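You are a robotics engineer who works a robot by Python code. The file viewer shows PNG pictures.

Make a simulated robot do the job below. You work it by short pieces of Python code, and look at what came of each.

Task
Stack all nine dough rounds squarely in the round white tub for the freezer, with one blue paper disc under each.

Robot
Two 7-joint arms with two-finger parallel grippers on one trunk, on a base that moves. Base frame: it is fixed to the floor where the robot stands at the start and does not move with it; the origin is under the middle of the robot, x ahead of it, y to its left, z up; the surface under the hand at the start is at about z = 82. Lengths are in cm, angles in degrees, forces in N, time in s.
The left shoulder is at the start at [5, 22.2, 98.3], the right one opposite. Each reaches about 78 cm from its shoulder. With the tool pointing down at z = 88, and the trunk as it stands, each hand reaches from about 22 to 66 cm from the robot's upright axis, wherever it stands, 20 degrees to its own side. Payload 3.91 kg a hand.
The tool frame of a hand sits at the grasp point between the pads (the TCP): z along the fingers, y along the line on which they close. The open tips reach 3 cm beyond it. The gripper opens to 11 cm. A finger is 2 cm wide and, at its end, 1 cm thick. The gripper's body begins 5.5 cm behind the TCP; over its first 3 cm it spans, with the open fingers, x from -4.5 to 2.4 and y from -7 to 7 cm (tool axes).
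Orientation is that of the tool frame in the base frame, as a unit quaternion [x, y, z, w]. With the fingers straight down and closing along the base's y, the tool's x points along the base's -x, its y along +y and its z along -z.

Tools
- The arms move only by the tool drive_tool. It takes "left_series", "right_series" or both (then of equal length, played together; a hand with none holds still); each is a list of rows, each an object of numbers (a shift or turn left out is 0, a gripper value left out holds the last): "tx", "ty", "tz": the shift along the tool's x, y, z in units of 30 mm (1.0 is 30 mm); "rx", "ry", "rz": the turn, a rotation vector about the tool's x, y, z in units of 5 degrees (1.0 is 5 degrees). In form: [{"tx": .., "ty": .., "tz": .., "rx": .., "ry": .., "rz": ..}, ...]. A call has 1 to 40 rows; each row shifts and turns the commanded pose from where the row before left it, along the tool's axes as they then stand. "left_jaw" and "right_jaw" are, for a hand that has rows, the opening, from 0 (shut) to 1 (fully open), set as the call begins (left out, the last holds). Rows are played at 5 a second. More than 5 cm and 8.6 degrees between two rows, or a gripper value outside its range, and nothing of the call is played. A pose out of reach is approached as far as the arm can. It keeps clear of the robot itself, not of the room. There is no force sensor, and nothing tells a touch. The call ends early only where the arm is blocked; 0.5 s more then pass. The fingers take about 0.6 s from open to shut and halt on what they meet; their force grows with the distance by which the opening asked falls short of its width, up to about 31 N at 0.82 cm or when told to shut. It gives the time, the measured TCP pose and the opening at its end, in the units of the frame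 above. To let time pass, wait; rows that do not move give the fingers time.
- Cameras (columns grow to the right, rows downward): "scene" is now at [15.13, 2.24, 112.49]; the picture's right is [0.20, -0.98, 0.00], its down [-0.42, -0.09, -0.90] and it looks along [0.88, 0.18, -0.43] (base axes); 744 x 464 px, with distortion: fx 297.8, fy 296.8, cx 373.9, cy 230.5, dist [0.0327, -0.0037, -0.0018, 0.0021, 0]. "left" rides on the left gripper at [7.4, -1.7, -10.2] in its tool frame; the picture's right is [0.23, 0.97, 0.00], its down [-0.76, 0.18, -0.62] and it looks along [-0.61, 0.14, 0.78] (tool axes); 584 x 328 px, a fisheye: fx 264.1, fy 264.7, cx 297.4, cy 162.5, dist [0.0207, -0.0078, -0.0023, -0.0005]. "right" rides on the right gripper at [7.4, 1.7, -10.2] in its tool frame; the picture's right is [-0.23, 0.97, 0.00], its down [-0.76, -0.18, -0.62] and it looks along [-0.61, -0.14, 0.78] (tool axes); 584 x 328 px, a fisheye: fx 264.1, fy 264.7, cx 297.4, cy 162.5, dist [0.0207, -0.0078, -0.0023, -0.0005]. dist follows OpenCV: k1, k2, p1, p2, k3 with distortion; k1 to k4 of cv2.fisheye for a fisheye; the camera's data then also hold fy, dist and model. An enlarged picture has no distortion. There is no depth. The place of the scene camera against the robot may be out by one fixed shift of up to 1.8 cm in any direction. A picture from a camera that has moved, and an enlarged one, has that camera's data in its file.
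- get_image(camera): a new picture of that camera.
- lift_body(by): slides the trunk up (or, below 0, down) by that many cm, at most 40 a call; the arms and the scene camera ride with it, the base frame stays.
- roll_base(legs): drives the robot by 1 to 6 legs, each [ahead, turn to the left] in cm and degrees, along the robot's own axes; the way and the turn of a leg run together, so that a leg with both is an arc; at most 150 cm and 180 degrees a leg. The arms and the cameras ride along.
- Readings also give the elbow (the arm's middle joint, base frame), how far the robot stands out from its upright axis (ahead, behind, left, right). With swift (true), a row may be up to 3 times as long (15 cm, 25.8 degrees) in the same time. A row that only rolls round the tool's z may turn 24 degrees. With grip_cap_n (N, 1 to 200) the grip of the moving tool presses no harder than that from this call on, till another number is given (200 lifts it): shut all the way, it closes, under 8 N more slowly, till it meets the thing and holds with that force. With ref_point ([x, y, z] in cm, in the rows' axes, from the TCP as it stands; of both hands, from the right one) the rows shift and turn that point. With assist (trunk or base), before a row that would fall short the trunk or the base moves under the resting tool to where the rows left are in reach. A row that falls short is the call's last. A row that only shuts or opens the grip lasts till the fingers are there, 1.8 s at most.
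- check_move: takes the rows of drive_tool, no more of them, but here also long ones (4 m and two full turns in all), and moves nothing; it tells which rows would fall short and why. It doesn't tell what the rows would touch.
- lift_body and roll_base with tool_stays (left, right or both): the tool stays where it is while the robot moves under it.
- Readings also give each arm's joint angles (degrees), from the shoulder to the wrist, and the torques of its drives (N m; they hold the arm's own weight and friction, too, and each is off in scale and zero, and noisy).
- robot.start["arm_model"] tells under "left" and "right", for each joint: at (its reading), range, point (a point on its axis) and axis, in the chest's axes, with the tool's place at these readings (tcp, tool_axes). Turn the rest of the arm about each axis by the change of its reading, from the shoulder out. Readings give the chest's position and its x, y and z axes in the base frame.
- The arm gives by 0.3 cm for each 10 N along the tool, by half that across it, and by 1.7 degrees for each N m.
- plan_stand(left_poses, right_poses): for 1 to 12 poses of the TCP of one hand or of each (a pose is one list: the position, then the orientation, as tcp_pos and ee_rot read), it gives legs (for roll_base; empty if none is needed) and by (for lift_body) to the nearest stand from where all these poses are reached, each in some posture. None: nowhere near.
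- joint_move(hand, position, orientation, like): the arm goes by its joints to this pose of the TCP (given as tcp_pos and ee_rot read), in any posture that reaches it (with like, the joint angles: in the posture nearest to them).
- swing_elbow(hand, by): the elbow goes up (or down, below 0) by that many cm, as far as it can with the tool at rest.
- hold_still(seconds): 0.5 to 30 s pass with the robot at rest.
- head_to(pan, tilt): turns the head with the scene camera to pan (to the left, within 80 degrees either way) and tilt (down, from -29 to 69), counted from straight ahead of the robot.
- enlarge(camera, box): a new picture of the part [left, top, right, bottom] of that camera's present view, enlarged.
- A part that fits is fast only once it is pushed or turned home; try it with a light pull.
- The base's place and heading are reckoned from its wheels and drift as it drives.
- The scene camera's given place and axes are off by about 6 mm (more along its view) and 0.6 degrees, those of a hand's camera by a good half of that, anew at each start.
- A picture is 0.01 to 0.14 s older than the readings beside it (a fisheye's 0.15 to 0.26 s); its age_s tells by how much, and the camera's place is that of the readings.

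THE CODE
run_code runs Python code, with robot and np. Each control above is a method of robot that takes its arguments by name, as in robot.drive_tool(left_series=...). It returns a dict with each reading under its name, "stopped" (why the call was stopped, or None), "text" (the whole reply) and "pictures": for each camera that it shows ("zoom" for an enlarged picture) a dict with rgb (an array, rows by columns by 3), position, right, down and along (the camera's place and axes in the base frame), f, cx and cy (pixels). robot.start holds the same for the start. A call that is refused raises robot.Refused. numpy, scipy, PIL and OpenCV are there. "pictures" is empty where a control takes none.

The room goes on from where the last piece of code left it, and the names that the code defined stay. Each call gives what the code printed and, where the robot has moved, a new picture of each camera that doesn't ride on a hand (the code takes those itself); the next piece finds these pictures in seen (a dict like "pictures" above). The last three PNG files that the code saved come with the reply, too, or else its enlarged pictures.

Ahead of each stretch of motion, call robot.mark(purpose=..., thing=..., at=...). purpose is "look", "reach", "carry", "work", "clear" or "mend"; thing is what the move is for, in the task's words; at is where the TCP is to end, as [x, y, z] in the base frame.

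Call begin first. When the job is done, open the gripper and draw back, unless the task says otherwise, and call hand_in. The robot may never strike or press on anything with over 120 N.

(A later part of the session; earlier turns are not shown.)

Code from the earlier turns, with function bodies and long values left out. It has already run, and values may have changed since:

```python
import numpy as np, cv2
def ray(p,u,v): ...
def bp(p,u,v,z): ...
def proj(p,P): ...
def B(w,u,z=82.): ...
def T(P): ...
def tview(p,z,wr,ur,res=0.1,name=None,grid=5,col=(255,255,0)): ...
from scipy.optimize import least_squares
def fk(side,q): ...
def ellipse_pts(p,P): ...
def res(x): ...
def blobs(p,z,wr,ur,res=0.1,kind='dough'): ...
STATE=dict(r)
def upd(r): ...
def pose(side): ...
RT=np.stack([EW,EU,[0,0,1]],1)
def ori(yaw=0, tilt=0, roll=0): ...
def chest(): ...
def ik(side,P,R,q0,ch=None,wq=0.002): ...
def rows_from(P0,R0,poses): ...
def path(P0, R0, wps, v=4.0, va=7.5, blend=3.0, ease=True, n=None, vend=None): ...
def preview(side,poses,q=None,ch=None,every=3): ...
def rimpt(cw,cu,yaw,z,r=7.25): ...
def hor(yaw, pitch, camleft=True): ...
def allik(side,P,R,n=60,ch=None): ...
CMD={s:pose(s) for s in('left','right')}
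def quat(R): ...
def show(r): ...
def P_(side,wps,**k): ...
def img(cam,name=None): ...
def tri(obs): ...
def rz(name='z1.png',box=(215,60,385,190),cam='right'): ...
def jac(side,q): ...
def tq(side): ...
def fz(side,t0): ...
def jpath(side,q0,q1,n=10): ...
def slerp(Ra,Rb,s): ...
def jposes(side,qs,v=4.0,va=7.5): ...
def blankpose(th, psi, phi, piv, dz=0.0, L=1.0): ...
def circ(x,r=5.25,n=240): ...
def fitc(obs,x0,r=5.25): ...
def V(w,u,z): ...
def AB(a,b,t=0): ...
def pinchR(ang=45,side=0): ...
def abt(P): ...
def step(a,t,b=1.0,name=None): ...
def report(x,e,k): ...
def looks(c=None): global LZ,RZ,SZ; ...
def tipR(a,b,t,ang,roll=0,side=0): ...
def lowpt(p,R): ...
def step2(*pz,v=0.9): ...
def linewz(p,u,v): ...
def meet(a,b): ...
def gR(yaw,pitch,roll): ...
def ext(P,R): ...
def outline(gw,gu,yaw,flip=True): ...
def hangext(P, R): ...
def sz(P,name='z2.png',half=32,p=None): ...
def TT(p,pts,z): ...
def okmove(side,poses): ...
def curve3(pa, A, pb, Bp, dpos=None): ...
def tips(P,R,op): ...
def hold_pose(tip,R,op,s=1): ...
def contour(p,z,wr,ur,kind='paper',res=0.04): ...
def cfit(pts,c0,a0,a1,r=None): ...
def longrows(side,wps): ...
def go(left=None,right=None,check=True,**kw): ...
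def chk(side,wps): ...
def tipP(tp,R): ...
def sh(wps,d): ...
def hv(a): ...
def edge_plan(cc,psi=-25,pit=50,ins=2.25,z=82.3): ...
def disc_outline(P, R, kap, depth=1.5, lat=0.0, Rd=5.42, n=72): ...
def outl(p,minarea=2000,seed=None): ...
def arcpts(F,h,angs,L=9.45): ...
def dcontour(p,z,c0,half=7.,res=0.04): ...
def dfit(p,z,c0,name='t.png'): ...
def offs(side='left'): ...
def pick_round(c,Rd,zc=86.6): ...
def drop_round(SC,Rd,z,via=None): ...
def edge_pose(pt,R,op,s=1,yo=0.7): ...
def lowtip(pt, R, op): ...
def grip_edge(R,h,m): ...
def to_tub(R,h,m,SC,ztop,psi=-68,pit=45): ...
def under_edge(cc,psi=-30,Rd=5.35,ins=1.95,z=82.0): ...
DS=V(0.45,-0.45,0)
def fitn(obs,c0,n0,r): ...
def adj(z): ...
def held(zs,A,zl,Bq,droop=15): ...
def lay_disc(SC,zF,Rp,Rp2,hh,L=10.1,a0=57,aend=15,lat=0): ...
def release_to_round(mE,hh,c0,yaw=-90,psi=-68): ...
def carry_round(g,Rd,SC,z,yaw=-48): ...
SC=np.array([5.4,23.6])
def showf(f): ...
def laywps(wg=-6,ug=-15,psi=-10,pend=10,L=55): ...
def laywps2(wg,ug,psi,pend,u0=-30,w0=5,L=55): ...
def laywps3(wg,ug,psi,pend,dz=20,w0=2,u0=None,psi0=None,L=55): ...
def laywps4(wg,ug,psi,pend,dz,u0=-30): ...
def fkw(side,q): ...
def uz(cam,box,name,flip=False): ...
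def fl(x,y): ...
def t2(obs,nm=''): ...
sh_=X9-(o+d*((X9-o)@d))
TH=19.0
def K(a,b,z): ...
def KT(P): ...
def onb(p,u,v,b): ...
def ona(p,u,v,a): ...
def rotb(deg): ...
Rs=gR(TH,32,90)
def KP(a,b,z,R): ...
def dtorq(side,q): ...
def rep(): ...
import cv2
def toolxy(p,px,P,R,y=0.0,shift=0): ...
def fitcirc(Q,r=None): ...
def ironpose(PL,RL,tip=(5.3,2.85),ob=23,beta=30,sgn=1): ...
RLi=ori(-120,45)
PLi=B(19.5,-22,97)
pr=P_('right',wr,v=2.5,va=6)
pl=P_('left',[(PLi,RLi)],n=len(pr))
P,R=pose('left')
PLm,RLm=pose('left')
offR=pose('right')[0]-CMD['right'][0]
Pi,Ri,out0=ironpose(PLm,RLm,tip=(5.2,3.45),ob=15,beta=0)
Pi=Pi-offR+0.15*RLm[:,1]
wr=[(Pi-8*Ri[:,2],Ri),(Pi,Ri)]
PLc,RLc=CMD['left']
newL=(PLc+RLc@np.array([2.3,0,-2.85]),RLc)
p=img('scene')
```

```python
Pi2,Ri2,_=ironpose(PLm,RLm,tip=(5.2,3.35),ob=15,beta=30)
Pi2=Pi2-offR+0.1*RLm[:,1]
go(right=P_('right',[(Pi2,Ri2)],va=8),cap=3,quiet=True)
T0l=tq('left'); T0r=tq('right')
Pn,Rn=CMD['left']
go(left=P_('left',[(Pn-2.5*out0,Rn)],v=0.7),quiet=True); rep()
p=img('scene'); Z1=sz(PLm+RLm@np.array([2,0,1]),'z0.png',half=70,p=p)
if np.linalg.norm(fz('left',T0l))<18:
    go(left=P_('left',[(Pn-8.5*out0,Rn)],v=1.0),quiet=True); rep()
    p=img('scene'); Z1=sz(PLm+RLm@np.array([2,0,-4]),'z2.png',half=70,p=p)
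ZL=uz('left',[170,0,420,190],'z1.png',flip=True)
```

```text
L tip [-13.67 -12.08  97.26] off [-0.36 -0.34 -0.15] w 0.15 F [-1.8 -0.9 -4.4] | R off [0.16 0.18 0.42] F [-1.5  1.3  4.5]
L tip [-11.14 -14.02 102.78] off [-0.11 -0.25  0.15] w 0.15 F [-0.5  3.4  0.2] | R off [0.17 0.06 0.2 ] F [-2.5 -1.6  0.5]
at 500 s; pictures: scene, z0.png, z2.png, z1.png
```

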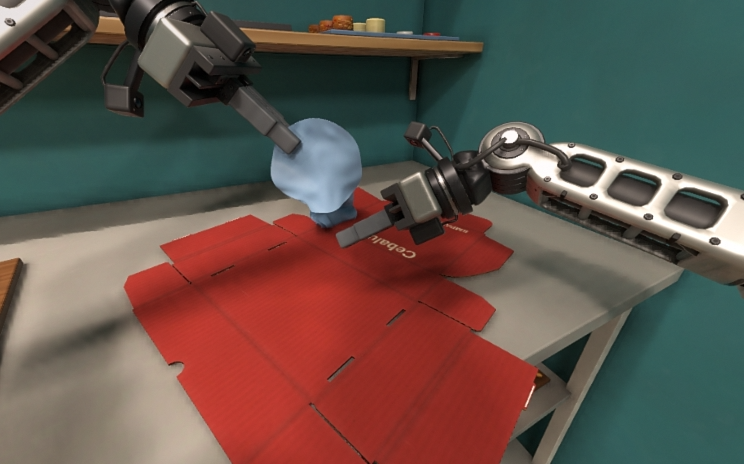

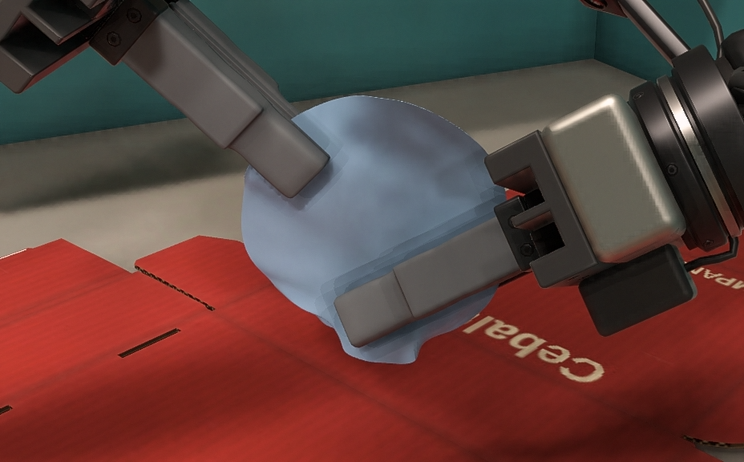

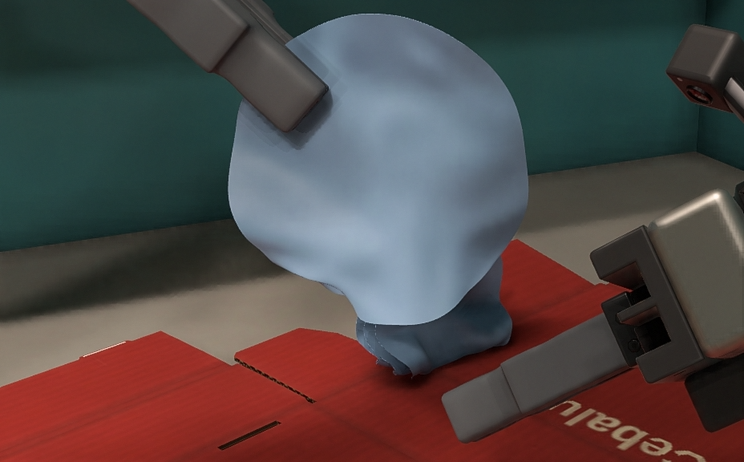

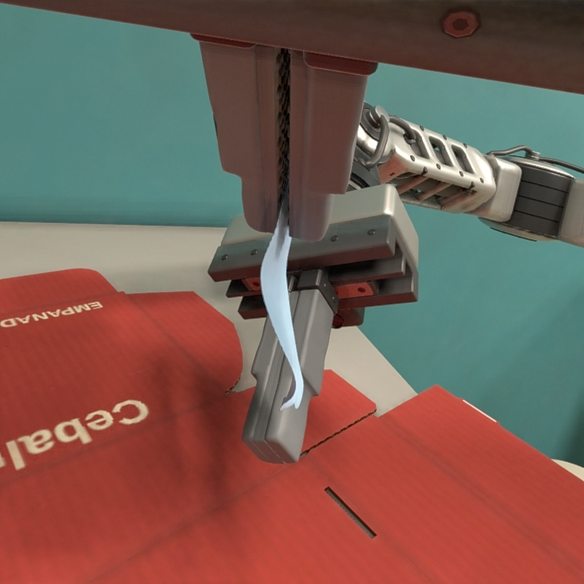

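```python
P,R=pose('left')
tipc=toolxy(Z1,[(328,90),(283,133)],P,R,y=-1.05,shift=sh_); print(tipc)
dx=np.array([-tipc[:,0].mean(),0,3-tipc[:,2].mean()]); print('corr',dx)
px=[(240,103),(228,180),(236,225),(255,248),(300,273),(345,293),(358,318),(400,324),(445,312),(480,278),(520,230),(528,170),(510,90),(450,33),(370,13),(300,35)]
X=toolxy(Z1,px,P,R,y=-0.5,shift=sh_)+dx; print(X[:,[0,2]].round(1).tolist())
print(fitcirc(X[[0,1,2,7,8,10,11,12,13,14,15]][:,[0,2]]))
print(np.round(R.T@pose('right')[1],2), R.T@(pose('right')[0]-P))
```

```text
[[-1.54 -1.05  3.3 ]
 [ 0.65 -1.05  3.11]]
corr [ 0.44  0.   -0.21]
[[1.5, 1.2], [4.0, 2.5], [5.2, 3.7], [5.4, 4.7], [5.0, 6.4], [4.4, 8.1], [4.9, 9.1], [3.9, 10.3], [2.3, 11.2], [0.4, 11.2], [-2.0, 11.0], [-3.7, 9.6], [-5.2, 7.4], [-5.2, 4.7], [-3.8, 2.5], [-1.6, 1.3]]
(array([0.21, 6.25, 5.39]), array([-0.21, -0.06,  0.18,  0.14,  0.01, -0.21, -0.19,  0.18,  0.2 ,  0.09, -0.13]))
[[-0.23  0.13  0.96]
 [ 0.51  0.86  0.01]
 [-0.83  0.49 -0.27]] [ 2.36 -0.41 15.34]
at 500 s; pictures: none, as the robot has not moved
```

```python
def sidepose(PL,RL,tip,dirn,y=-0.5,beta=0,sgn=1):
    xl,yl,zl=RL.T
    d=np.array(dirn,float); d/=np.linalg.norm(d)
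    zr=d[0]*xl+d[1]*zl; out0=-d[1]*xl+d[0]*zl
    b=np.radians(beta); out=np.cos(b)*out0-sgn*np.sin(b)*yl
    xr=-out; Rr=np.c_[xr,np.cross(zr,xr),zr]
    return PL+tip[0]*xl+tip[1]*zl+(y-sgn*np.sin(b))*yl-3*zr,Rr,out0
RL2=ori(-120,60); PL2=CMD['left'][0]+V(0,0,-1.5)
offL=pose('left')[0]-CMD['left'][0]
Pj,Rj,outj=sidepose(PL2+offL,RL2,(4.1,4.0),(0.26,-0.97),y=-0.5); Pj=Pj-offR
print(T(Pj),np.round(RT.T@Rj,2),RL2.T@outj)
wr=[(Pj-6.5*Rj[:,2]+1.5*outj,Rj),(Pj,Rj)]
print(chk('right',wr+[(Pj+4*outj,Rj)]),chk('left',[(PL2,RL2)]))
pr=P_('right',wr,v=2,va=7); pl=P_('left',[(PL2,RL2)],n=5)
print(len(pr))
for i,(a,b) in enumerate(pr):
    l=pl[min(i,4)]; print(i,l[1].T@(a+3*b[:,2]-l[0]),T(a-19*b[:,2])[2].round(1))
```

```text
[ 20.76 -18.92  96.84] [[-0.13  0.87  0.48]
 [-0.22 -0.5   0.84]
 [ 0.97 -0.    0.26]] [ 0.97 -0.    0.26]
every row is in reach every row is in reach
13
0 [ 5.14 -0.43 14.59] 101.2
1 [ 5.48 -0.37 13.72] 99.9
2 [ 5.88 -0.33 12.61] 98.3
3 [ 5.93 -0.31 11.8 ] 96.7
4 [ 5.62 -0.31 11.42] 95.0
5 [ 5.15 -0.32 11.26] 93.3
6 [ 4.67 -0.36 11.12] 91.6
7 [ 4.23 -0.41 10.81] 90.3
8 [ 3.97 -0.45  9.95] 89.7
9 [ 3.89 -0.47  8.52] 90.0
10 [ 3.95 -0.47  6.63] 90.8
11 [ 4.01 -0.47  4.9 ] 91.6
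12 [ 4.03 -0.47  4.28] 91.9
at 500 s; pictures: scene
```

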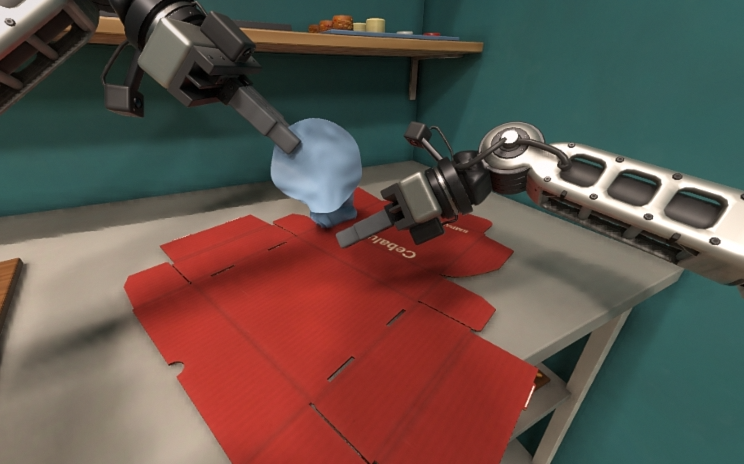

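```python
PL2=CMD['left'][0]+V(0,0,1.5)
Pj,Rj,outj=sidepose(PL2+offL,RL2,(4.1,4.0),(0.26,-0.97),y=-0.5); Pj=Pj-offR
wr=[(Pj-7*Rj[:,2]+1.5*outj,Rj),(Pj,Rj)]
pr=P_('right',wr,v=2,va=7); pl=P_('left',[(PL2,RL2)],n=5)
go(left=pl,right=pr,rj=4.5,cap=200,quiet=True)
go(right=[CMD['right']]*4+P_('right',[(Pj+4.2*outj,Rj)],v=0.9),rj=0.28,quiet=True); print(STATE['right_width'],STATE['left_width'])
p=img('scene'); P,R=pose('left'); Z1=sz(P+R@np.array([1,0,5]),'z2.png',half=70,p=p)
ZL=uz('left',[170,0,420,190],'z1.png',flip=True)
```

```text
0.31 0.15
at 506 s; pictures: scene, z2.png, z1.png
```

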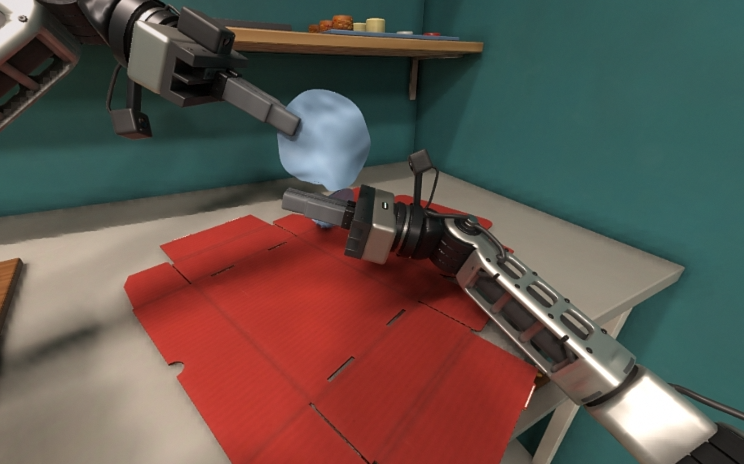

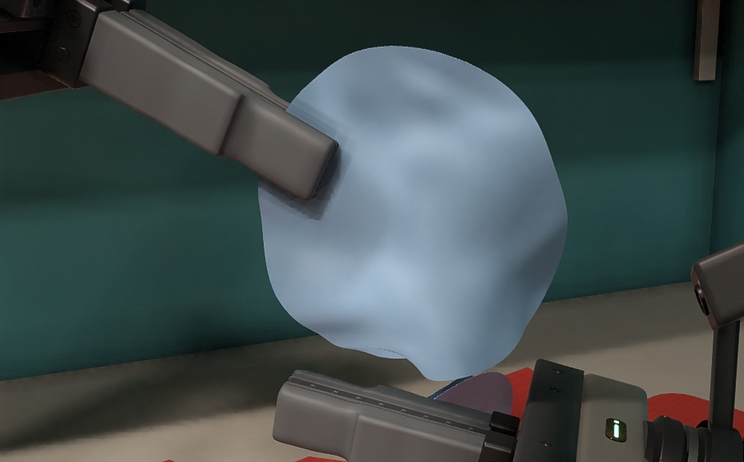

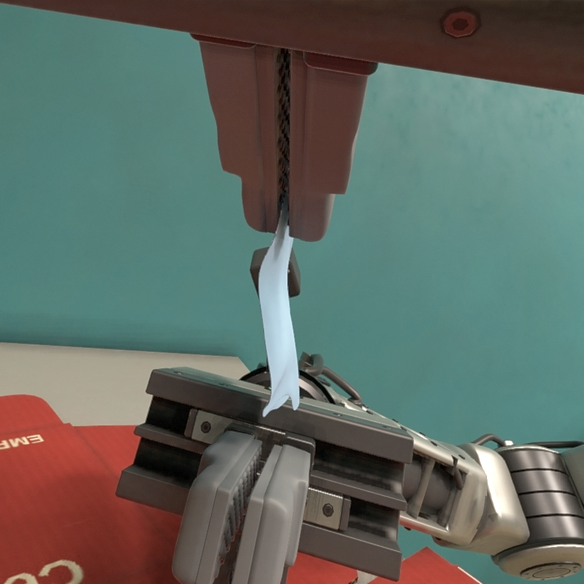

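```python
print(SC)
def laypts(SC,zF,psi,L=8.6,a0=52,aend=15,pit0=42,pit1=48,lat=0.0):
    hh=hv(psi); F=np.r_[np.array(SC)[:2],zF]+5.35*hh+lat*hv(psi+90)
    out=[]
    for s in np.linspace(0,1,4):
        a=np.radians(a0+(aend-a0)*s); out.append((F-L*np.cos(a)*hh+np.array([0,0,L*np.sin(a)]),hor(psi,pit0+(pit1-pit0)*s)))
    return out
print(hv(30))
for psi in (-50,-68,-90,-110):
    lp=laypts(SC,84.5,psi)
    wps=[(B(22,5,103),slerp(RL2,lp[0][1],0.55)),tipP(lp[0][0]+np.array([0,0,4]),lp[0][1])]+[tipP(*x) for x in lp]+[tipP(lp[-1][0]+np.array([0,0,3])-1.4*hv(psi),hor(psi,63))]
    print(psi,chk('left',wps)[:200])
    q=np.array(STATE['left_joint angles'],float)
    for Pp,Rp in P_('left',wps): o=ik('left',Pp,Rp,q); q=o[0]
    print(np.round(q),o[1:])
```

```text
[ 5.4 23.6]
[0.87 0.5  0.  ]
-50 left hand would fall short: row 7 (row 7: joint 1, 6 at its end (1 is at the shoulder); short by 0.5 cm and 2.0 degrees; another posture of the arm reaches the last pose; with assist the robot looks f
[ 113.  147.  -43.  140.  134. -115.  -94.] (np.float64(6.321059182865275), array([-12.8 ,  41.19,  88.71]))
-68 left hand would fall short: row 7 (row 7: joint 1, 6 at its end (1 is at the shoulder); short by 1.5 cm and 6.0 degrees; another posture of the arm reaches the last pose; with assist the robot looks f
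[ 109.  147.  -51.  132.  132. -115. -117.] (np.float64(5.730551291503851), array([-12.86,  41.46,  89.81]))
-90 left hand would fall short: row 5, 6, 7 (row 5: joint 1, 6 at its end (1 is at the shoulder); short by 1.5 cm and 2.0 degrees; another posture of the arm reaches the last pose; with assist the robot l
[ 102.  147.  -59.  125.  132. -115. -145.] (np.float64(3.843256321719498), array([-13.2 ,  41.92,  92.62]))
-110 left hand would fall short: row 3, 4, 5, 6, 7 (row 3: joint 2, 6 at its end (1 is at the shoulder); short by 3.0 cm and 0.0 degrees; another posture of the arm reaches the last pose; with assist the r
[  93.  147.  -62.  121.  134. -115. -170.] (np.float64(1.347908134576374), array([-13.39,  42.15,  96.16]))
at 506 s; pictures: scene
```

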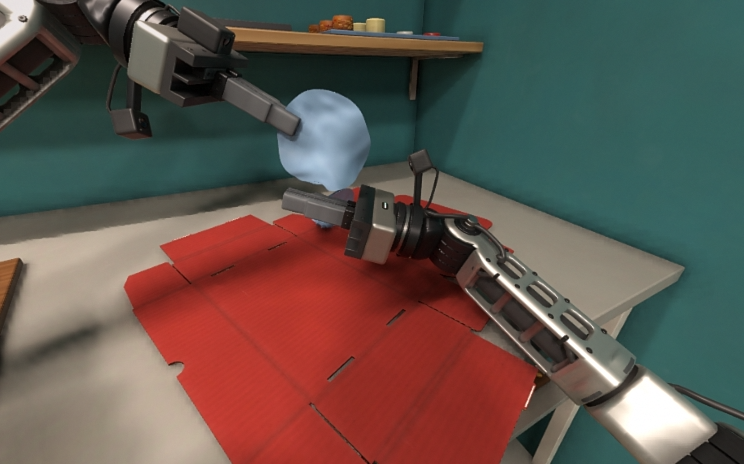

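```python
robot.mark(purpose='carry',thing='blue paper disc',at=B(4,28,89).tolist())
r=upd(robot.lift_body(by=11)); r=upd(robot.roll_base(legs=[[-17,0]])); print(r['stopped'],r['robot x, y, heading'])
for s in CMD: CMD[s]=pose(s)
print(T(chest()[0]),T(pose('left')[0]),T(pose('right')[0]))
psi=-60
lp=laypts(SC,84.5,psi)
pre=tipP(lp[0][0]+np.array([0,0,5.5]),lp[0][1])
wps=[pre]+[tipP(*x) for x in lp]+[tipP(lp[-1][0]+np.array([0,0,3])-1.4*hv(psi),hor(psi,63))]
print(chk('left',wps)[:200])
pl=P_('left',[pre],v=3,va=7.5); print(len(pl))
preview('left',pl)
```

```text
None [1.23, 11.19, -27.6]
[-38.05  10.63 107.69] [ 10.19  -4.01 117.41] [  8.25  -6.43 107.08]
left hand would fall short: row 2, 3, 4, 5, 6 (row 2: joint 2, 4 at its end (1 is at the shoulder); short by 3.7 cm and 0.0 degrees; the last pose is in reach with the trunk moved by -5.0 cm; with ass
14
0 [ 10.   -3.3 116.9] [ 92.  59. -55.  90. 131. -81. -38.] 0.0 elbow [  9.  32. 109.]
3 [  8.7   3.6 112.6] [ 88.  75. -54. 107. 127. -79. -47.] 0.0 elbow [  6.  40. 109.]
6 [  7.3  10.7 108.1] [ 86.  96. -56. 123. 125. -73. -63.] 0.0 elbow [ -2.  48. 109.]
9 [  5.8  17.9 103.6] [ 91. 120. -66. 136. 121. -65. -84.] 0.0 elbow [-13.  53. 108.]
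12 [ 4.5 24.7 99.3] [ 100.  143.  -80.  143.  115.  -61. -111.] 0.0 elbow [-24.  54. 104.]
13 [ 4.3 25.5 98.8] [ 101.  146.  -82.  144.  114.  -61. -114.] 0.0 elbow [-26.  53. 104.]
at 510 s; pictures: scene
```

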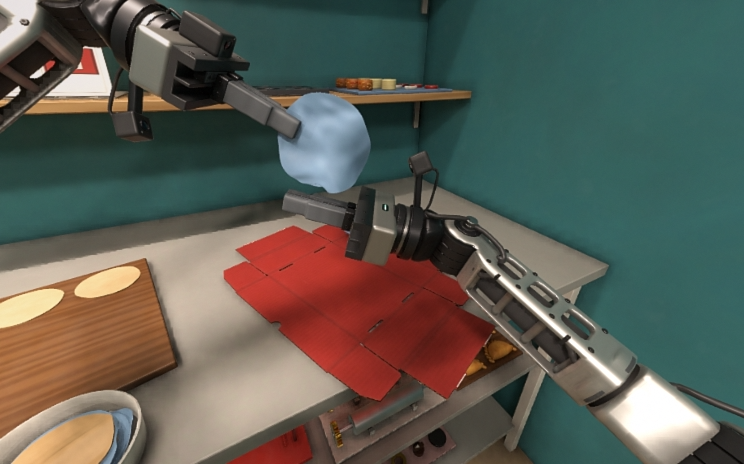

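```python
for psi in (-70,-78,-86,-95):
    lp=laypts(SC,84.5,psi)
    pre=tipP(lp[0][0]+np.array([0,0,5.5]),lp[0][1])
    wps=[pre]+[tipP(*x) for x in lp]+[tipP(lp[-1][0]+np.array([0,0,3])-1.4*hv(psi),hor(psi,63))]
    pp=P_('left',wps,v=3,va=7.5)
    print(psi,robot.check_move(left_series=rows_from(*CMD['left'],pp))['text'][:200])
```

```text
-70 every row is in reach
-78 every row is in reach
-86 every row is in reach
-95 every row is in reach
at 510 s; pictures: scene
```

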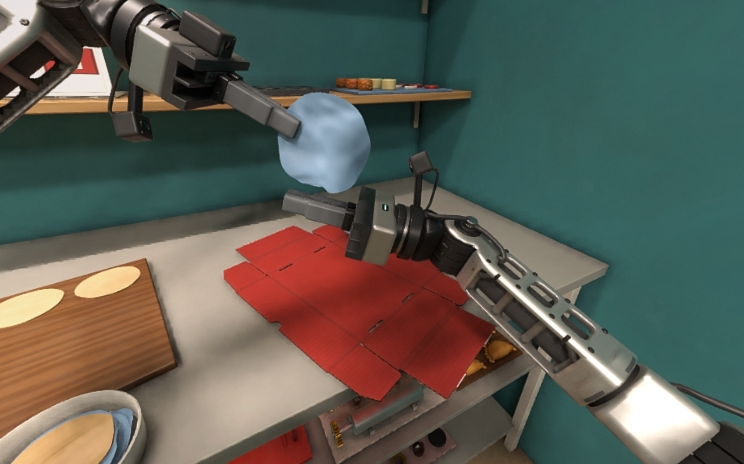

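```python
psi=-80
lp=laypts(SC,84.5,psi)
pre=tipP(lp[0][0]+np.array([0,0,5.5]),lp[0][1])
pl=P_('left',[(B(9,10,116),slerp(CMD['left'][1],pre[1],0.35)),pre],v=3.2,va=7.5,blend=6)
pr=P_('right',[(B(11,-21,93),Rs)],n=len(pl))
go(left=pl,right=pr,rj=4.0)
r=upd(robot.head_to(pan=55,tilt=42))
L=img('left','l0.png'); ZL=uz('left',[150,0,400,190],'z1.png',flip=True)
p=img('scene'); Z1=sz(B(5.5,23.4,88),'z0.png',half=110,p=p)
```

```text
left wuz [ 4.9  25.64 98.46] off [-0.12 -0.1  -0.32] rot [ 0.1  0.1 -0. ] w 0.15 q [97.0, 138.0, -84.0, 133.0, 128.0, -67.0, -139.0] elb [-22.  54. 105.]
right wuz [ 11.22 -21.09  92.93] off [ 0.22 -0.09 -0.07] rot [ 0.1  0.1 -0.1] w 4.02 q [100.0, 16.0, -114.0, 78.0, -72.0, 13.0, -5.0] elb [-31. -33. 112.]
t 513.4 stopped None
at 515 s; pictures: scene, l0.png, z1.png, z0.png
```

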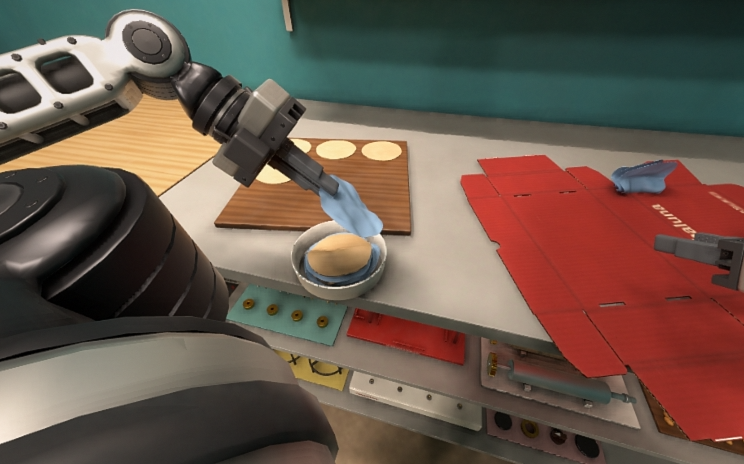

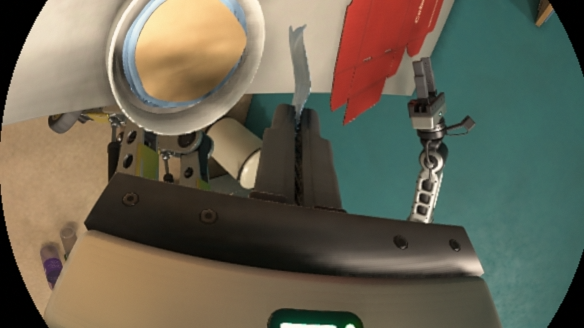

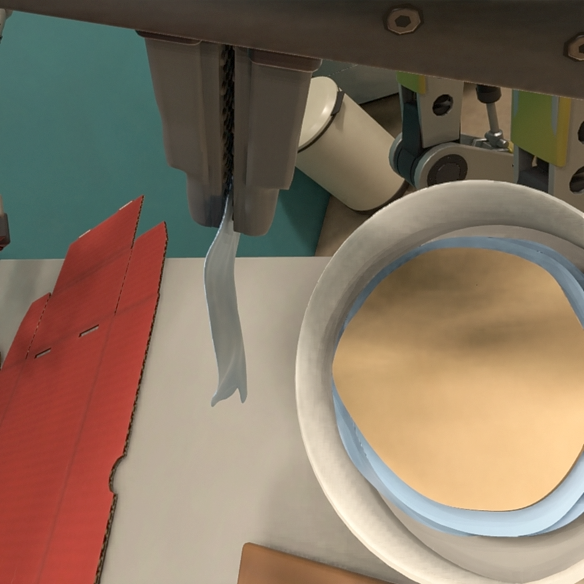

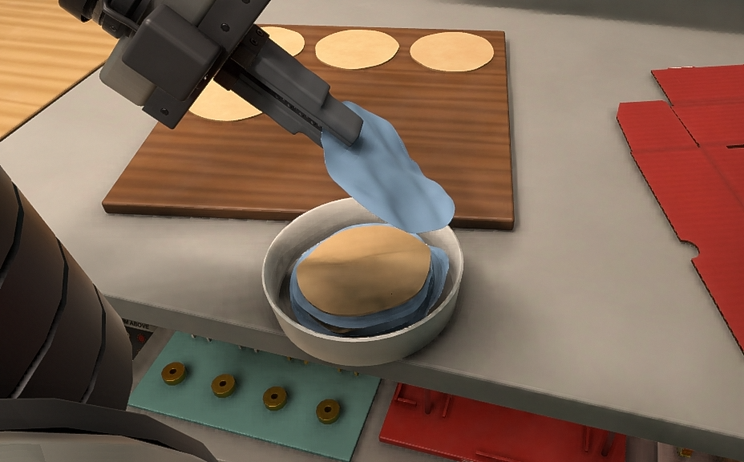

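```python
def dough_contour(pic,seed):
    a=pic['rgb'].astype(float); a=cv2.GaussianBlur(a,(0,0),0.8)
    m=((a[...,0]-a[...,2])>0.27*a[...,0])&(a[...,1]>0.62*a[...,0])&(a[...,0]>60)
    n,lab=cv2.connectedComponents(m.astype(np.uint8))
    k=lab[int(seed[1]),int(seed[0])]
    cs,_=cv2.findContours((lab==k).astype(np.uint8),cv2.RETR_EXTERNAL,cv2.CHAIN_APPROX_NONE)
    return max(cs,key=len)[:,0,:].astype(float)
def circ_at(pic,C,z,r=None,shift=0,step=6):
    q=dict(pic); q['position']=np.array(pic['position'])+shift
    X=np.array([T(bp(q,u,v,z))[:2] for u,v in C[::step] if 2<u<pic['rgb'].shape[1]-3 and 2<v<pic['rgb'].shape[0]-3])
    f=lambda x:np.linalg.norm(X-x[:2],axis=1)-(r or x[2])
    s=least_squares(f,[*X.mean(0),5.0],loss='soft_l1',f_scale=0.15); return s.x,np.std(s.fun)
ZL=uz('left',[95,0,275,150],'z1.png')
sd=proj(ZL,B(5.4,23.5,84.4))[0]; Cl=dough_contour(ZL,sd)
sd=proj(Z1,B(5.4,23.5,84.4))[0]; Cs=dough_contour(Z1,sd)
print('cams',T(np.array(ZL['position'])),T(np.array(Z1['position'])))
for z in (83.8,84.2,84.6,85.0):
    print(z,circ_at(ZL,Cl,z),circ_at(Z1,Cs,z,shift=DS))
```

```text
cams [ 10.7   35.37 104.07] [-25.23  10.61 118.84]
83.8 (array([ 5.82, 23.27,  5.11]), np.float64(0.2684895936712908)) (array([ 6.1 , 23.87,  4.81]), np.float64(0.22625729654203286))
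84.2 (array([ 5.92, 23.51,  5.01]), np.float64(0.26292725955122553)) (array([ 5.75, 23.71,  4.76]), np.float64(0.22367205113032182))
84.6 (array([ 6.01, 23.75,  4.91]), np.float64(0.25736880321355327)) (array([ 5.4 , 23.56,  4.7 ]), np.float64(0.2210868130551741))
85.0 (array([ 6.11, 23.98,  4.81]), np.float64(0.25181430014789136)) (array([ 5.05, 23.4 ,  4.65]), np.float64(0.21850159356646234))
at 515 s; pictures: z1.png
```

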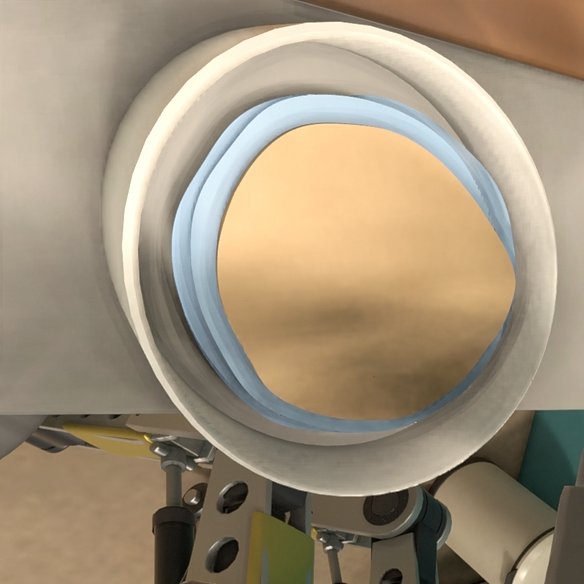

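```python
Zs=dict(Z1); Zs['position']=np.array(Z1['position'])+DS
t2([(ZL,515,282),(Zs,432,252)],'ridge right')
t2([(ZL,217,262),(Zs,297,270)],'ridge left')
def rimfit(pic,px,z=85.3):
    X=np.array([T(bp(pic,u,v,z))[:2] for u,v in px]); return fitcirc(X)
print(rimfit(ZL,[(122,260),(150,140),(230,45),(330,22),(440,57),(520,140),(557,270),(525,400),(440,475),(345,496),(230,462),(150,365)]))
print(rimfit(Zs,[(262,270),(285,222),(345,198),(458,235),(464,270),(440,315),(370,343),(290,322)]))
P,R=pose('left'); print('tip',T(P+3*R[:,2]))
```

```text
ridge right [ 7.52 18.86 85.4 ] [[-0.5, 0.1], [0.2, -0.2]]
ridge left [ 5.44 28.7  83.24] [[-18.5, 9.1], [7.1, -2.8]]
(array([ 5.6 , 23.51,  7.41]), array([ 0.  , -0.04,  0.08,  0.03, -0.03, -0.06, -0.05,  0.16, -0.07, -0.08,  0.07, -0.02]))
(array([ 5.54, 23.6 ,  7.6 ]), array([-0.1 ,  0.27, -0.11, -0.03, -0.1 ,  0.13,  0.1 , -0.17]))
tip [ 5.29 23.44 96.45]
at 515 s; pictures: none, as the robot has not moved
```

```python
SC=np.array([5.65,23.5])
def laypts(SC,zF,psi,L=8.6,a0=47,aend=10,pit0=42,pit1=46,lat=0.0,short=0.3):
    hh=hv(psi); F=np.r_[np.array(SC)[:2],zF]+5.35*hh+lat*hv(psi+90)
    out=[]
    for s in np.linspace(0,1,4):
        a=np.radians(a0+(aend-a0)*s); Ls=L-short*s*s
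        out.append((F-Ls*np.cos(a)*hh+np.array([0,0,Ls*np.sin(a)]),hor(psi,pit0+(pit1-pit0)*s)))
    return out
def offT(side): return RT.T@(pose(side)[0]-CMD[side][0])
lp=laypts(SC,85.0,psi,lat=-0.2); o=offT('left')
print([np.round(x[0],1) for x in lp])
go(left=P_('left',[tipP(x[0]-o,x[1]) for x in lp],v=1.5,blend=0.8),quiet=True)
P,R=pose('left'); print('tip',T(P+3*R[:,2]))
p=img('scene'); Z1=sz(B(5.5,23.4,86),'z0.png',half=75,p=p)
ZL=uz('left',[140,0,390,190],'z1.png')
```

```text
[array([ 5.4, 24. , 91.3]), array([ 5.2, 25.1, 89.9]), array([ 5. , 25.9, 88.2]), array([ 5. , 26.2, 86.4])]
tip [ 4.99 26.3  86.67]
at 518 s; pictures: scene, z0.png, z1.png
```

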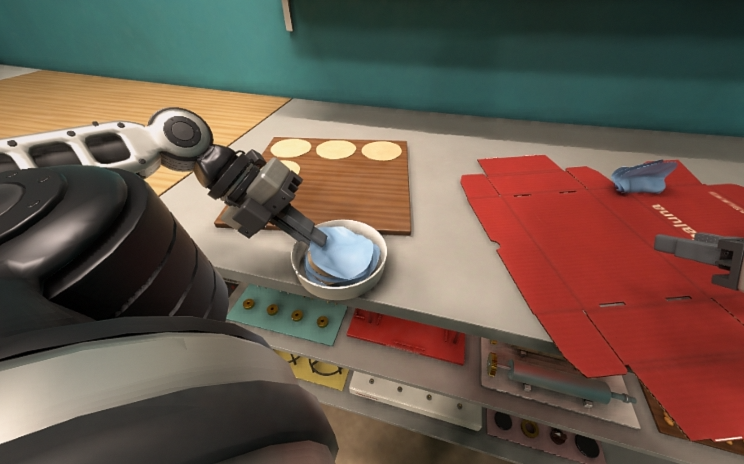

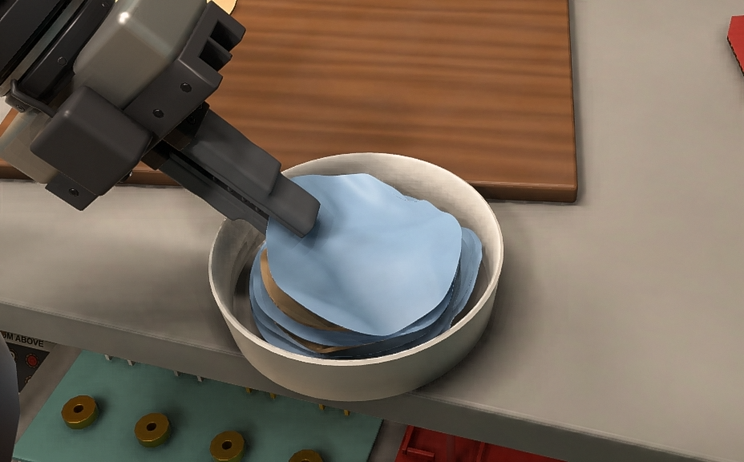

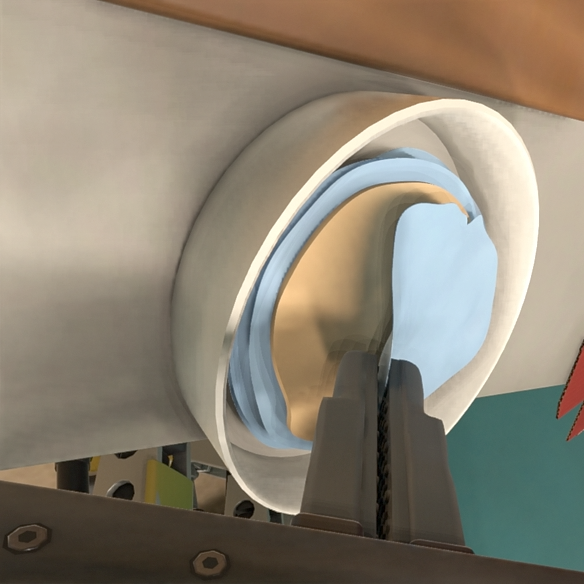

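```python
def release_disc(psi):
    hh=hv(psi); P,R=CMD['left']; m=T(P+3*R[:,2])
    robot.mark(purpose='clear',thing='blue paper disc',at=B(*(m-2.5*hh+np.array([0,0,9]))).tolist())
    wps=[tipP(m-1.0*hh+np.array([0,0,0.5]),hor(psi,54)),tipP(m-2.2*hh+np.array([0,0,2.4]),hor(psi,63)),tipP(m-2.6*hh+np.array([0,0,5.0]),hor(psi,66))]
    go(left=[CMD['left']]*2+P_('left',wps,v=1.2,va=6,blend=0.5),lj=1.8,quiet=True)
release_disc(psi)
p=img('scene'); Z1=sz(B(5.5,23.4,85),'z0.png',half=60,p=p)
ZL=uz('left',[110,0,310,160],'z1.png')
```

```text
at 520 s; pictures: scene, z0.png, z1.png
```

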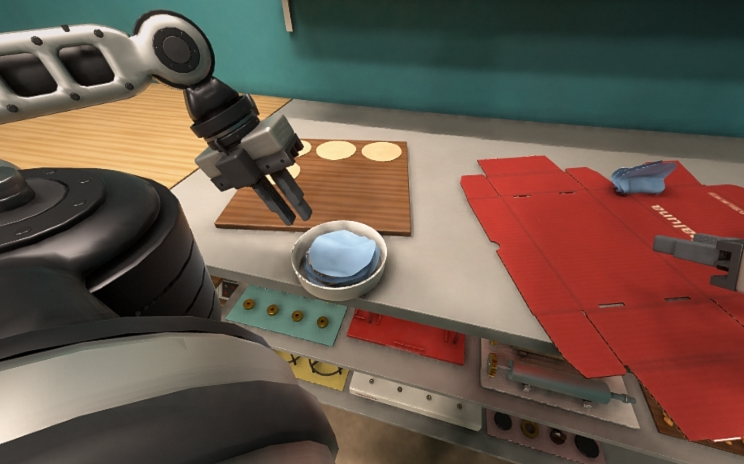

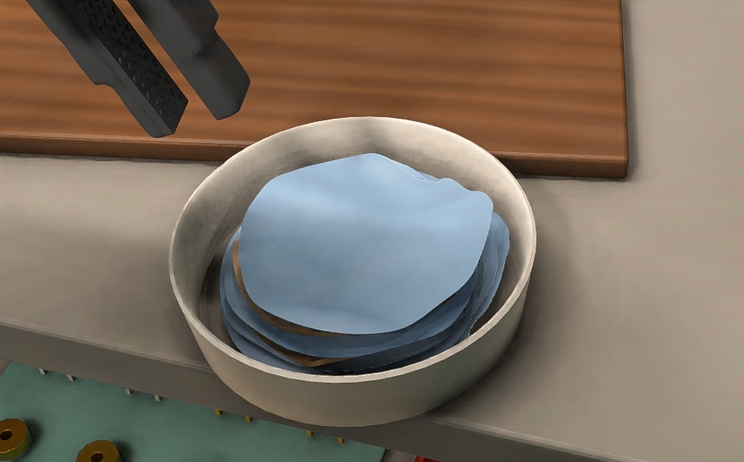

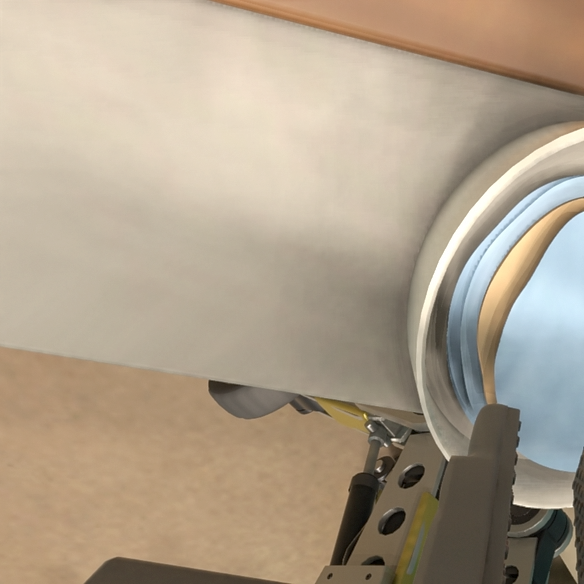

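```python
ZL=uz('left',[235,20,395,170],'z1.png')
```

```text
at 520 s; pictures: z1.png
```

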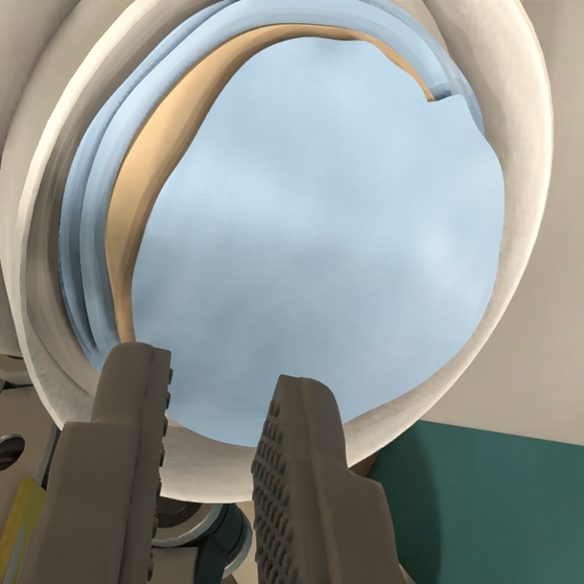

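```python
def fit3(obs,c0,r=5.3):
    # obs: list of (pic, pixel list); fits centre + tilt
    def f(x):
        n=np.array([x[3],x[4],1.0]); n/=np.linalg.norm(n); c=x[:3]; out=[]
        for pic,px in obs:
            o=T(np.array(pic['position']))
            for u,v in px:
                d=RT.T@ray(pic,u,v); t=((c-o)@n)/(d@n); out.append(np.linalg.norm(o+t*d-c)-r)
        return np.r_[out,0.3*x[3],0.3*x[4]]
    s=least_squares(f,[*c0,0,0],loss='soft_l1',f_scale=0.2); return np.round(s.x,2),round(float(np.std(s.fun)),2)
Zs=dict(Z1); Zs['position']=np.array(Z1['position'])+DS
pl_=[(320,38),(250,58),(205,120),(160,190),(135,260),(134,330),(190,430),(250,447),(380,402),(450,358),(492,290),(505,210),(492,150),(462,97),(390,58)]
ps_=[(372,153),(310,166),(265,183),(240,235),(243,280),(270,315),(330,333),(390,331),(440,306),(478,262),(493,210),(480,191)]
print(fit3([(ZL,pl_),(Zs,ps_)],(5.6,23.5,85.2)))
```

```text
(array([ 5.39, 23.03, 85.52,  0.02,  0.06]), 0.2)
at 520 s; pictures: none, as the robot has not moved
```

```python
Rd=ori(-70,0); c0=np.array([26.4,46.2])
robot.mark(purpose='reach',thing='dough round',at=B(*c0,86.6).tolist())
wps=[(B(14,35,95.5),slerp(CMD['left'][1],Rd,0.5)),(B(*c0,89.8),Rd)]
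print(chk('left',wps+[(B(*c0,86.6),Rd),(B(*c0,94),Rd),(B(*SC,94),Rd),(B(*SC,92.5),Rd)]))
go(left=P_('left',wps,v=3.2,va=8.3,blend=4),lj=7)
c,e=dfit(img('left'),83.5,c0); print(c,e)
```

```text
every row is in reach
left wuz [26.41 46.06 89.64] off [ 0.01 -0.14 -0.16] rot [0.3 0.2 0.1] w 7.04 q [57.0, 99.0, -64.0, 67.0, 97.0, -87.0, -62.0] elb [ -2.  48. 110.]
right wuz [ 11.24 -21.07  92.94] off [ 0.24 -0.07 -0.06] rot [0.  0.1 0. ] w 4.02 q [100.0, 15.0, -115.0, 78.0, -70.0, 12.0, -6.0] elb [-31. -33. 112.]
t 523.4 stopped None
[26.55 46.38] 0.31
at 523 s; pictures: scene, t.png
```

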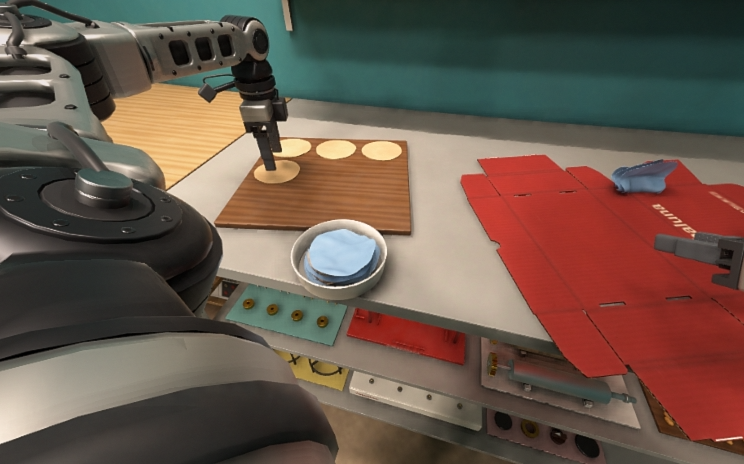

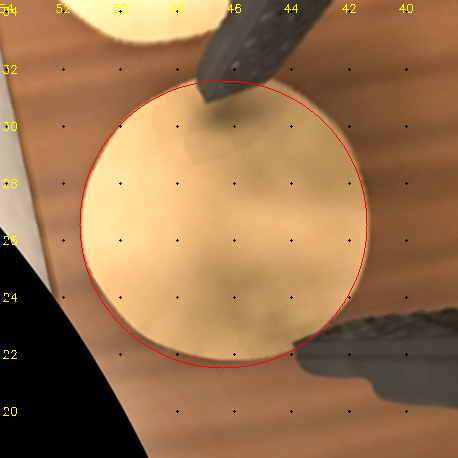

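```python
c=np.array([26.72,46.32])
g=pick_round(c,Rd); print(g)
p=img('scene'); Z1=sz(B(*c,86),'z0.png',half=45,p=p)
```

```text
pressed [26.51 46.3  86.64]
5.63
0.6 [26.57 46.38 86.57]
[26.71 46.46]
at 527 s; pictures: scene, z3.png, z0.png
```

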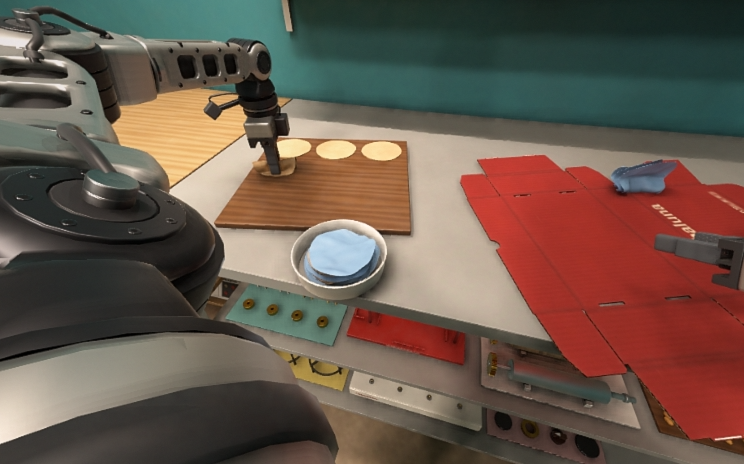

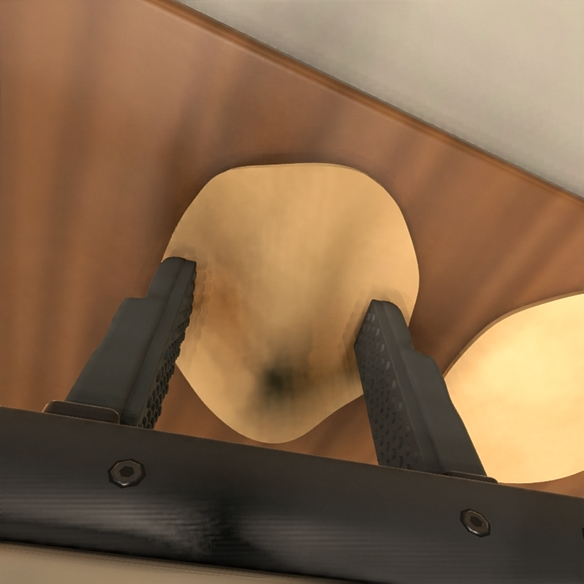

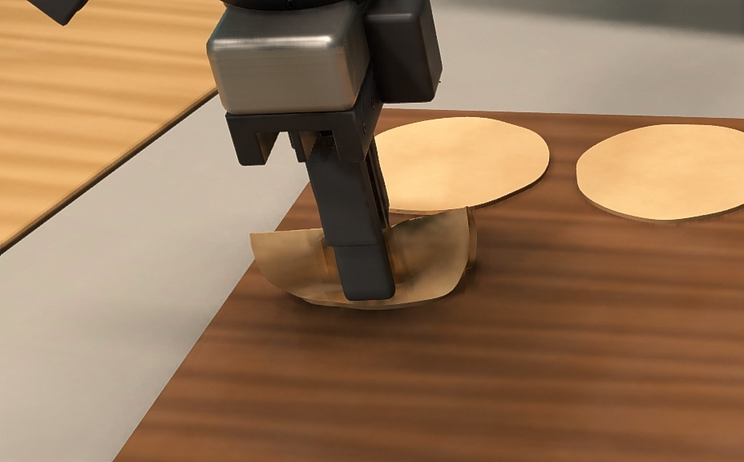

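```python
carry_round(g,Rd,np.array([5.55,23.4]),93.6,-70)
p=img('scene'); Z1=sz(B(5.5,23.4,88),'z0.png',half=80,p=p)
ZL=uz('left',[150,20,440,230],'z1.png')
```

```text
[ 5.41 23.03 93.49] 0.45
at 530 s; pictures: scene, z0.png, z1.png
```

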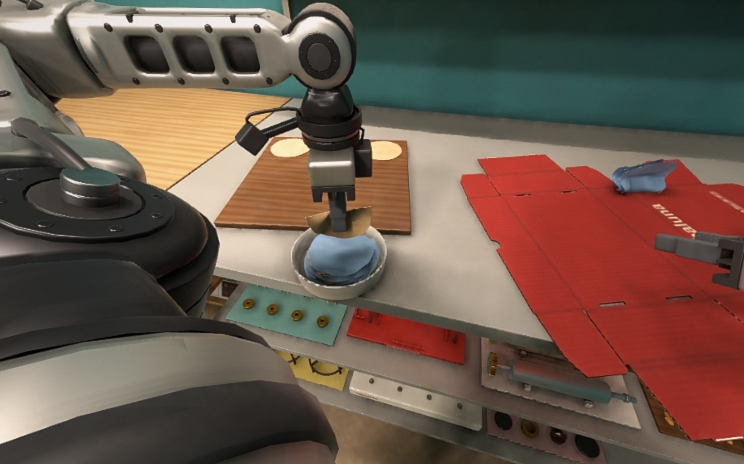

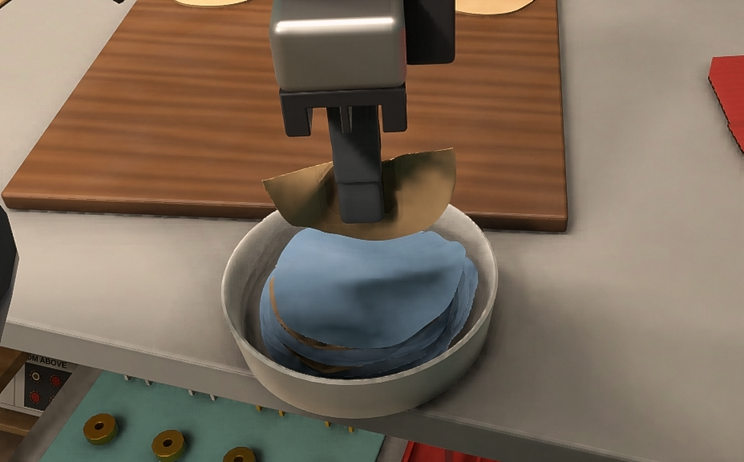

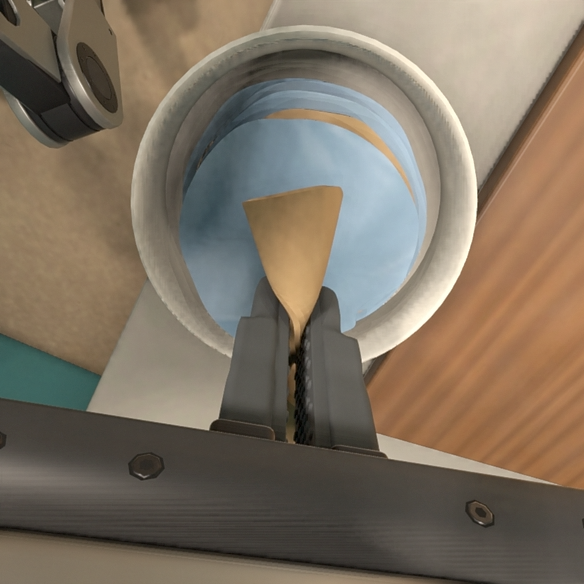

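```python
robot.mark(purpose='clear',thing='dough round',at=CMD['left'][0].tolist())
go(left=[CMD['left']]*4,lj=5,quiet=True)
def look_stack(z0=85.4,half=60):
    global Z1,ZL,Zs
    p=img('scene'); Z1=sz(B(5.5,23.4,85.5),'z0.png',half=half,p=p)
    Zs=dict(Z1); Zs['position']=np.array(Z1['position'])+DS
    L=img('left'); u,v=proj(L,B(5.5,23.4,85.5))[0]
    ZL=uz('left',[max(u-95,0),max(v-80,0),u+95,v+80],'z1.png')
look_stack()
```

```text
at 531 s; pictures: scene, z0.png, z1.png
```

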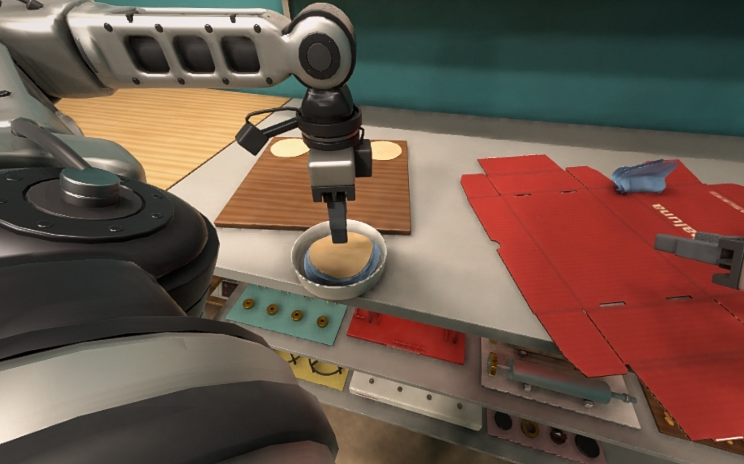

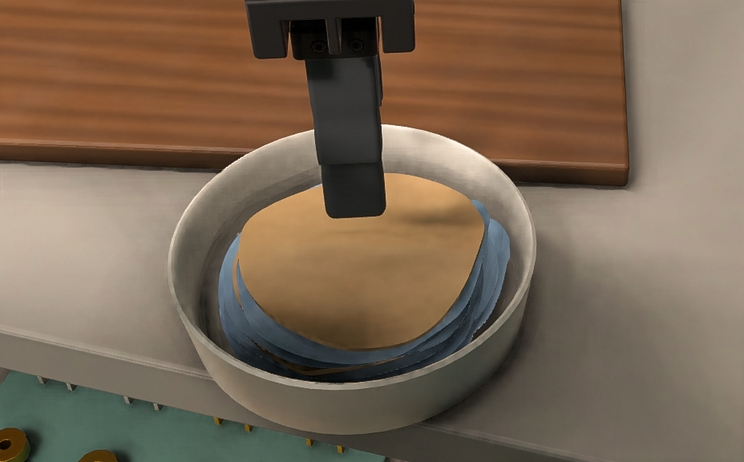

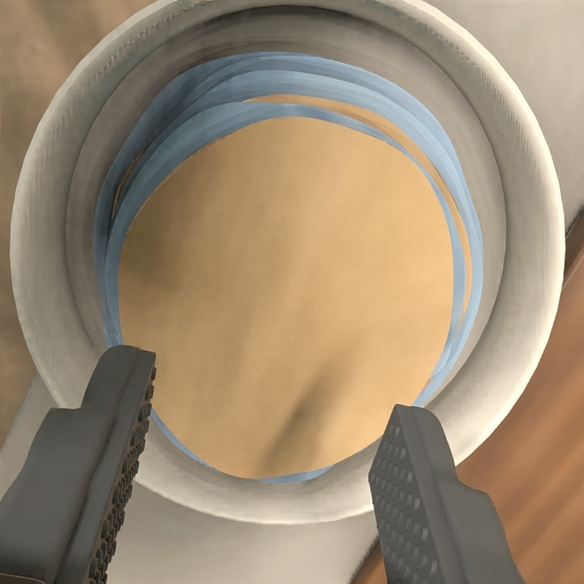

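```python
pl_=[(300,117),(220,137),(160,185),(125,245),(119,310),(160,420),(210,463),(270,479),(330,464),(380,438),(430,385),(450,310),(452,240),(420,170),(360,128)]
ps_=[(300,193),(255,215),(240,245),(245,285),(280,325),(340,349),(400,343),(445,315),(472,270),(484,222),(460,192),(400,174)]
print(fit3([(ZL,pl_),(Zs,ps_)],(5.6,23.5,85.0),r=5.03))
```

```text
(array([ 5.61, 23.21, 84.66,  0.  ,  0.06]), 0.21)
at 531 s; pictures: none, as the robot has not moved
```

```python
robot.mark(purpose='reach',thing='stuck blue paper disc',at=B(38,-21,93).tolist())
r=upd(robot.roll_base(legs=[[17,0]])); print(r['stopped'],r['robot x, y, heading'])
r=upd(robot.head_to(pan=12,tilt=36))
for s in CMD: CMD[s]=pose(s)
print(T(chest()[0]),T(pose('left')[0]),T(pose('right')[0]))
Rg0=ori(TH-90,42)
wl=[(K(1.5,-7.5,95),Rg0)]
print(chk('left',wl))
go(left=P_('left',wl,v=3.2,va=7),lj=3.0)
p=img('scene'); ZB=sz(K(0,2,86.5),'z0.png',half=36,p=p)
ZL=uz('left',[200,10,390,150],'z1.png',flip=True); ZR=uz('right',[215,0,385,110],'z2.png')
```

```text
None [16.19, 3.05, -27.4]
[-25.11  -0.57 107.67] [18.32 12.07 93.44] [ 24.25 -32.12  92.87]
every row is in reach
left wuz [ 36.26 -19.12  95.05] off [-0.12  0.2   0.05] rot [0.1 0.3 0.3] w 3.05 q [65.0, 51.0, -51.0, 90.0, 74.0, -67.0, -0.0] elb [ 22.  18. 100.]
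right wuz [ 24.25 -32.12  92.87] off [0. 0. 0.] rot [0. 0. 0.] w 4.02 q [101.0, 16.0, -115.0, 79.0, -70.0, 12.0, -6.0] elb [-18. -44. 112.]
t 537.8 stopped None
at 538 s; pictures: scene, z0.png, z1.png, z2.png
```

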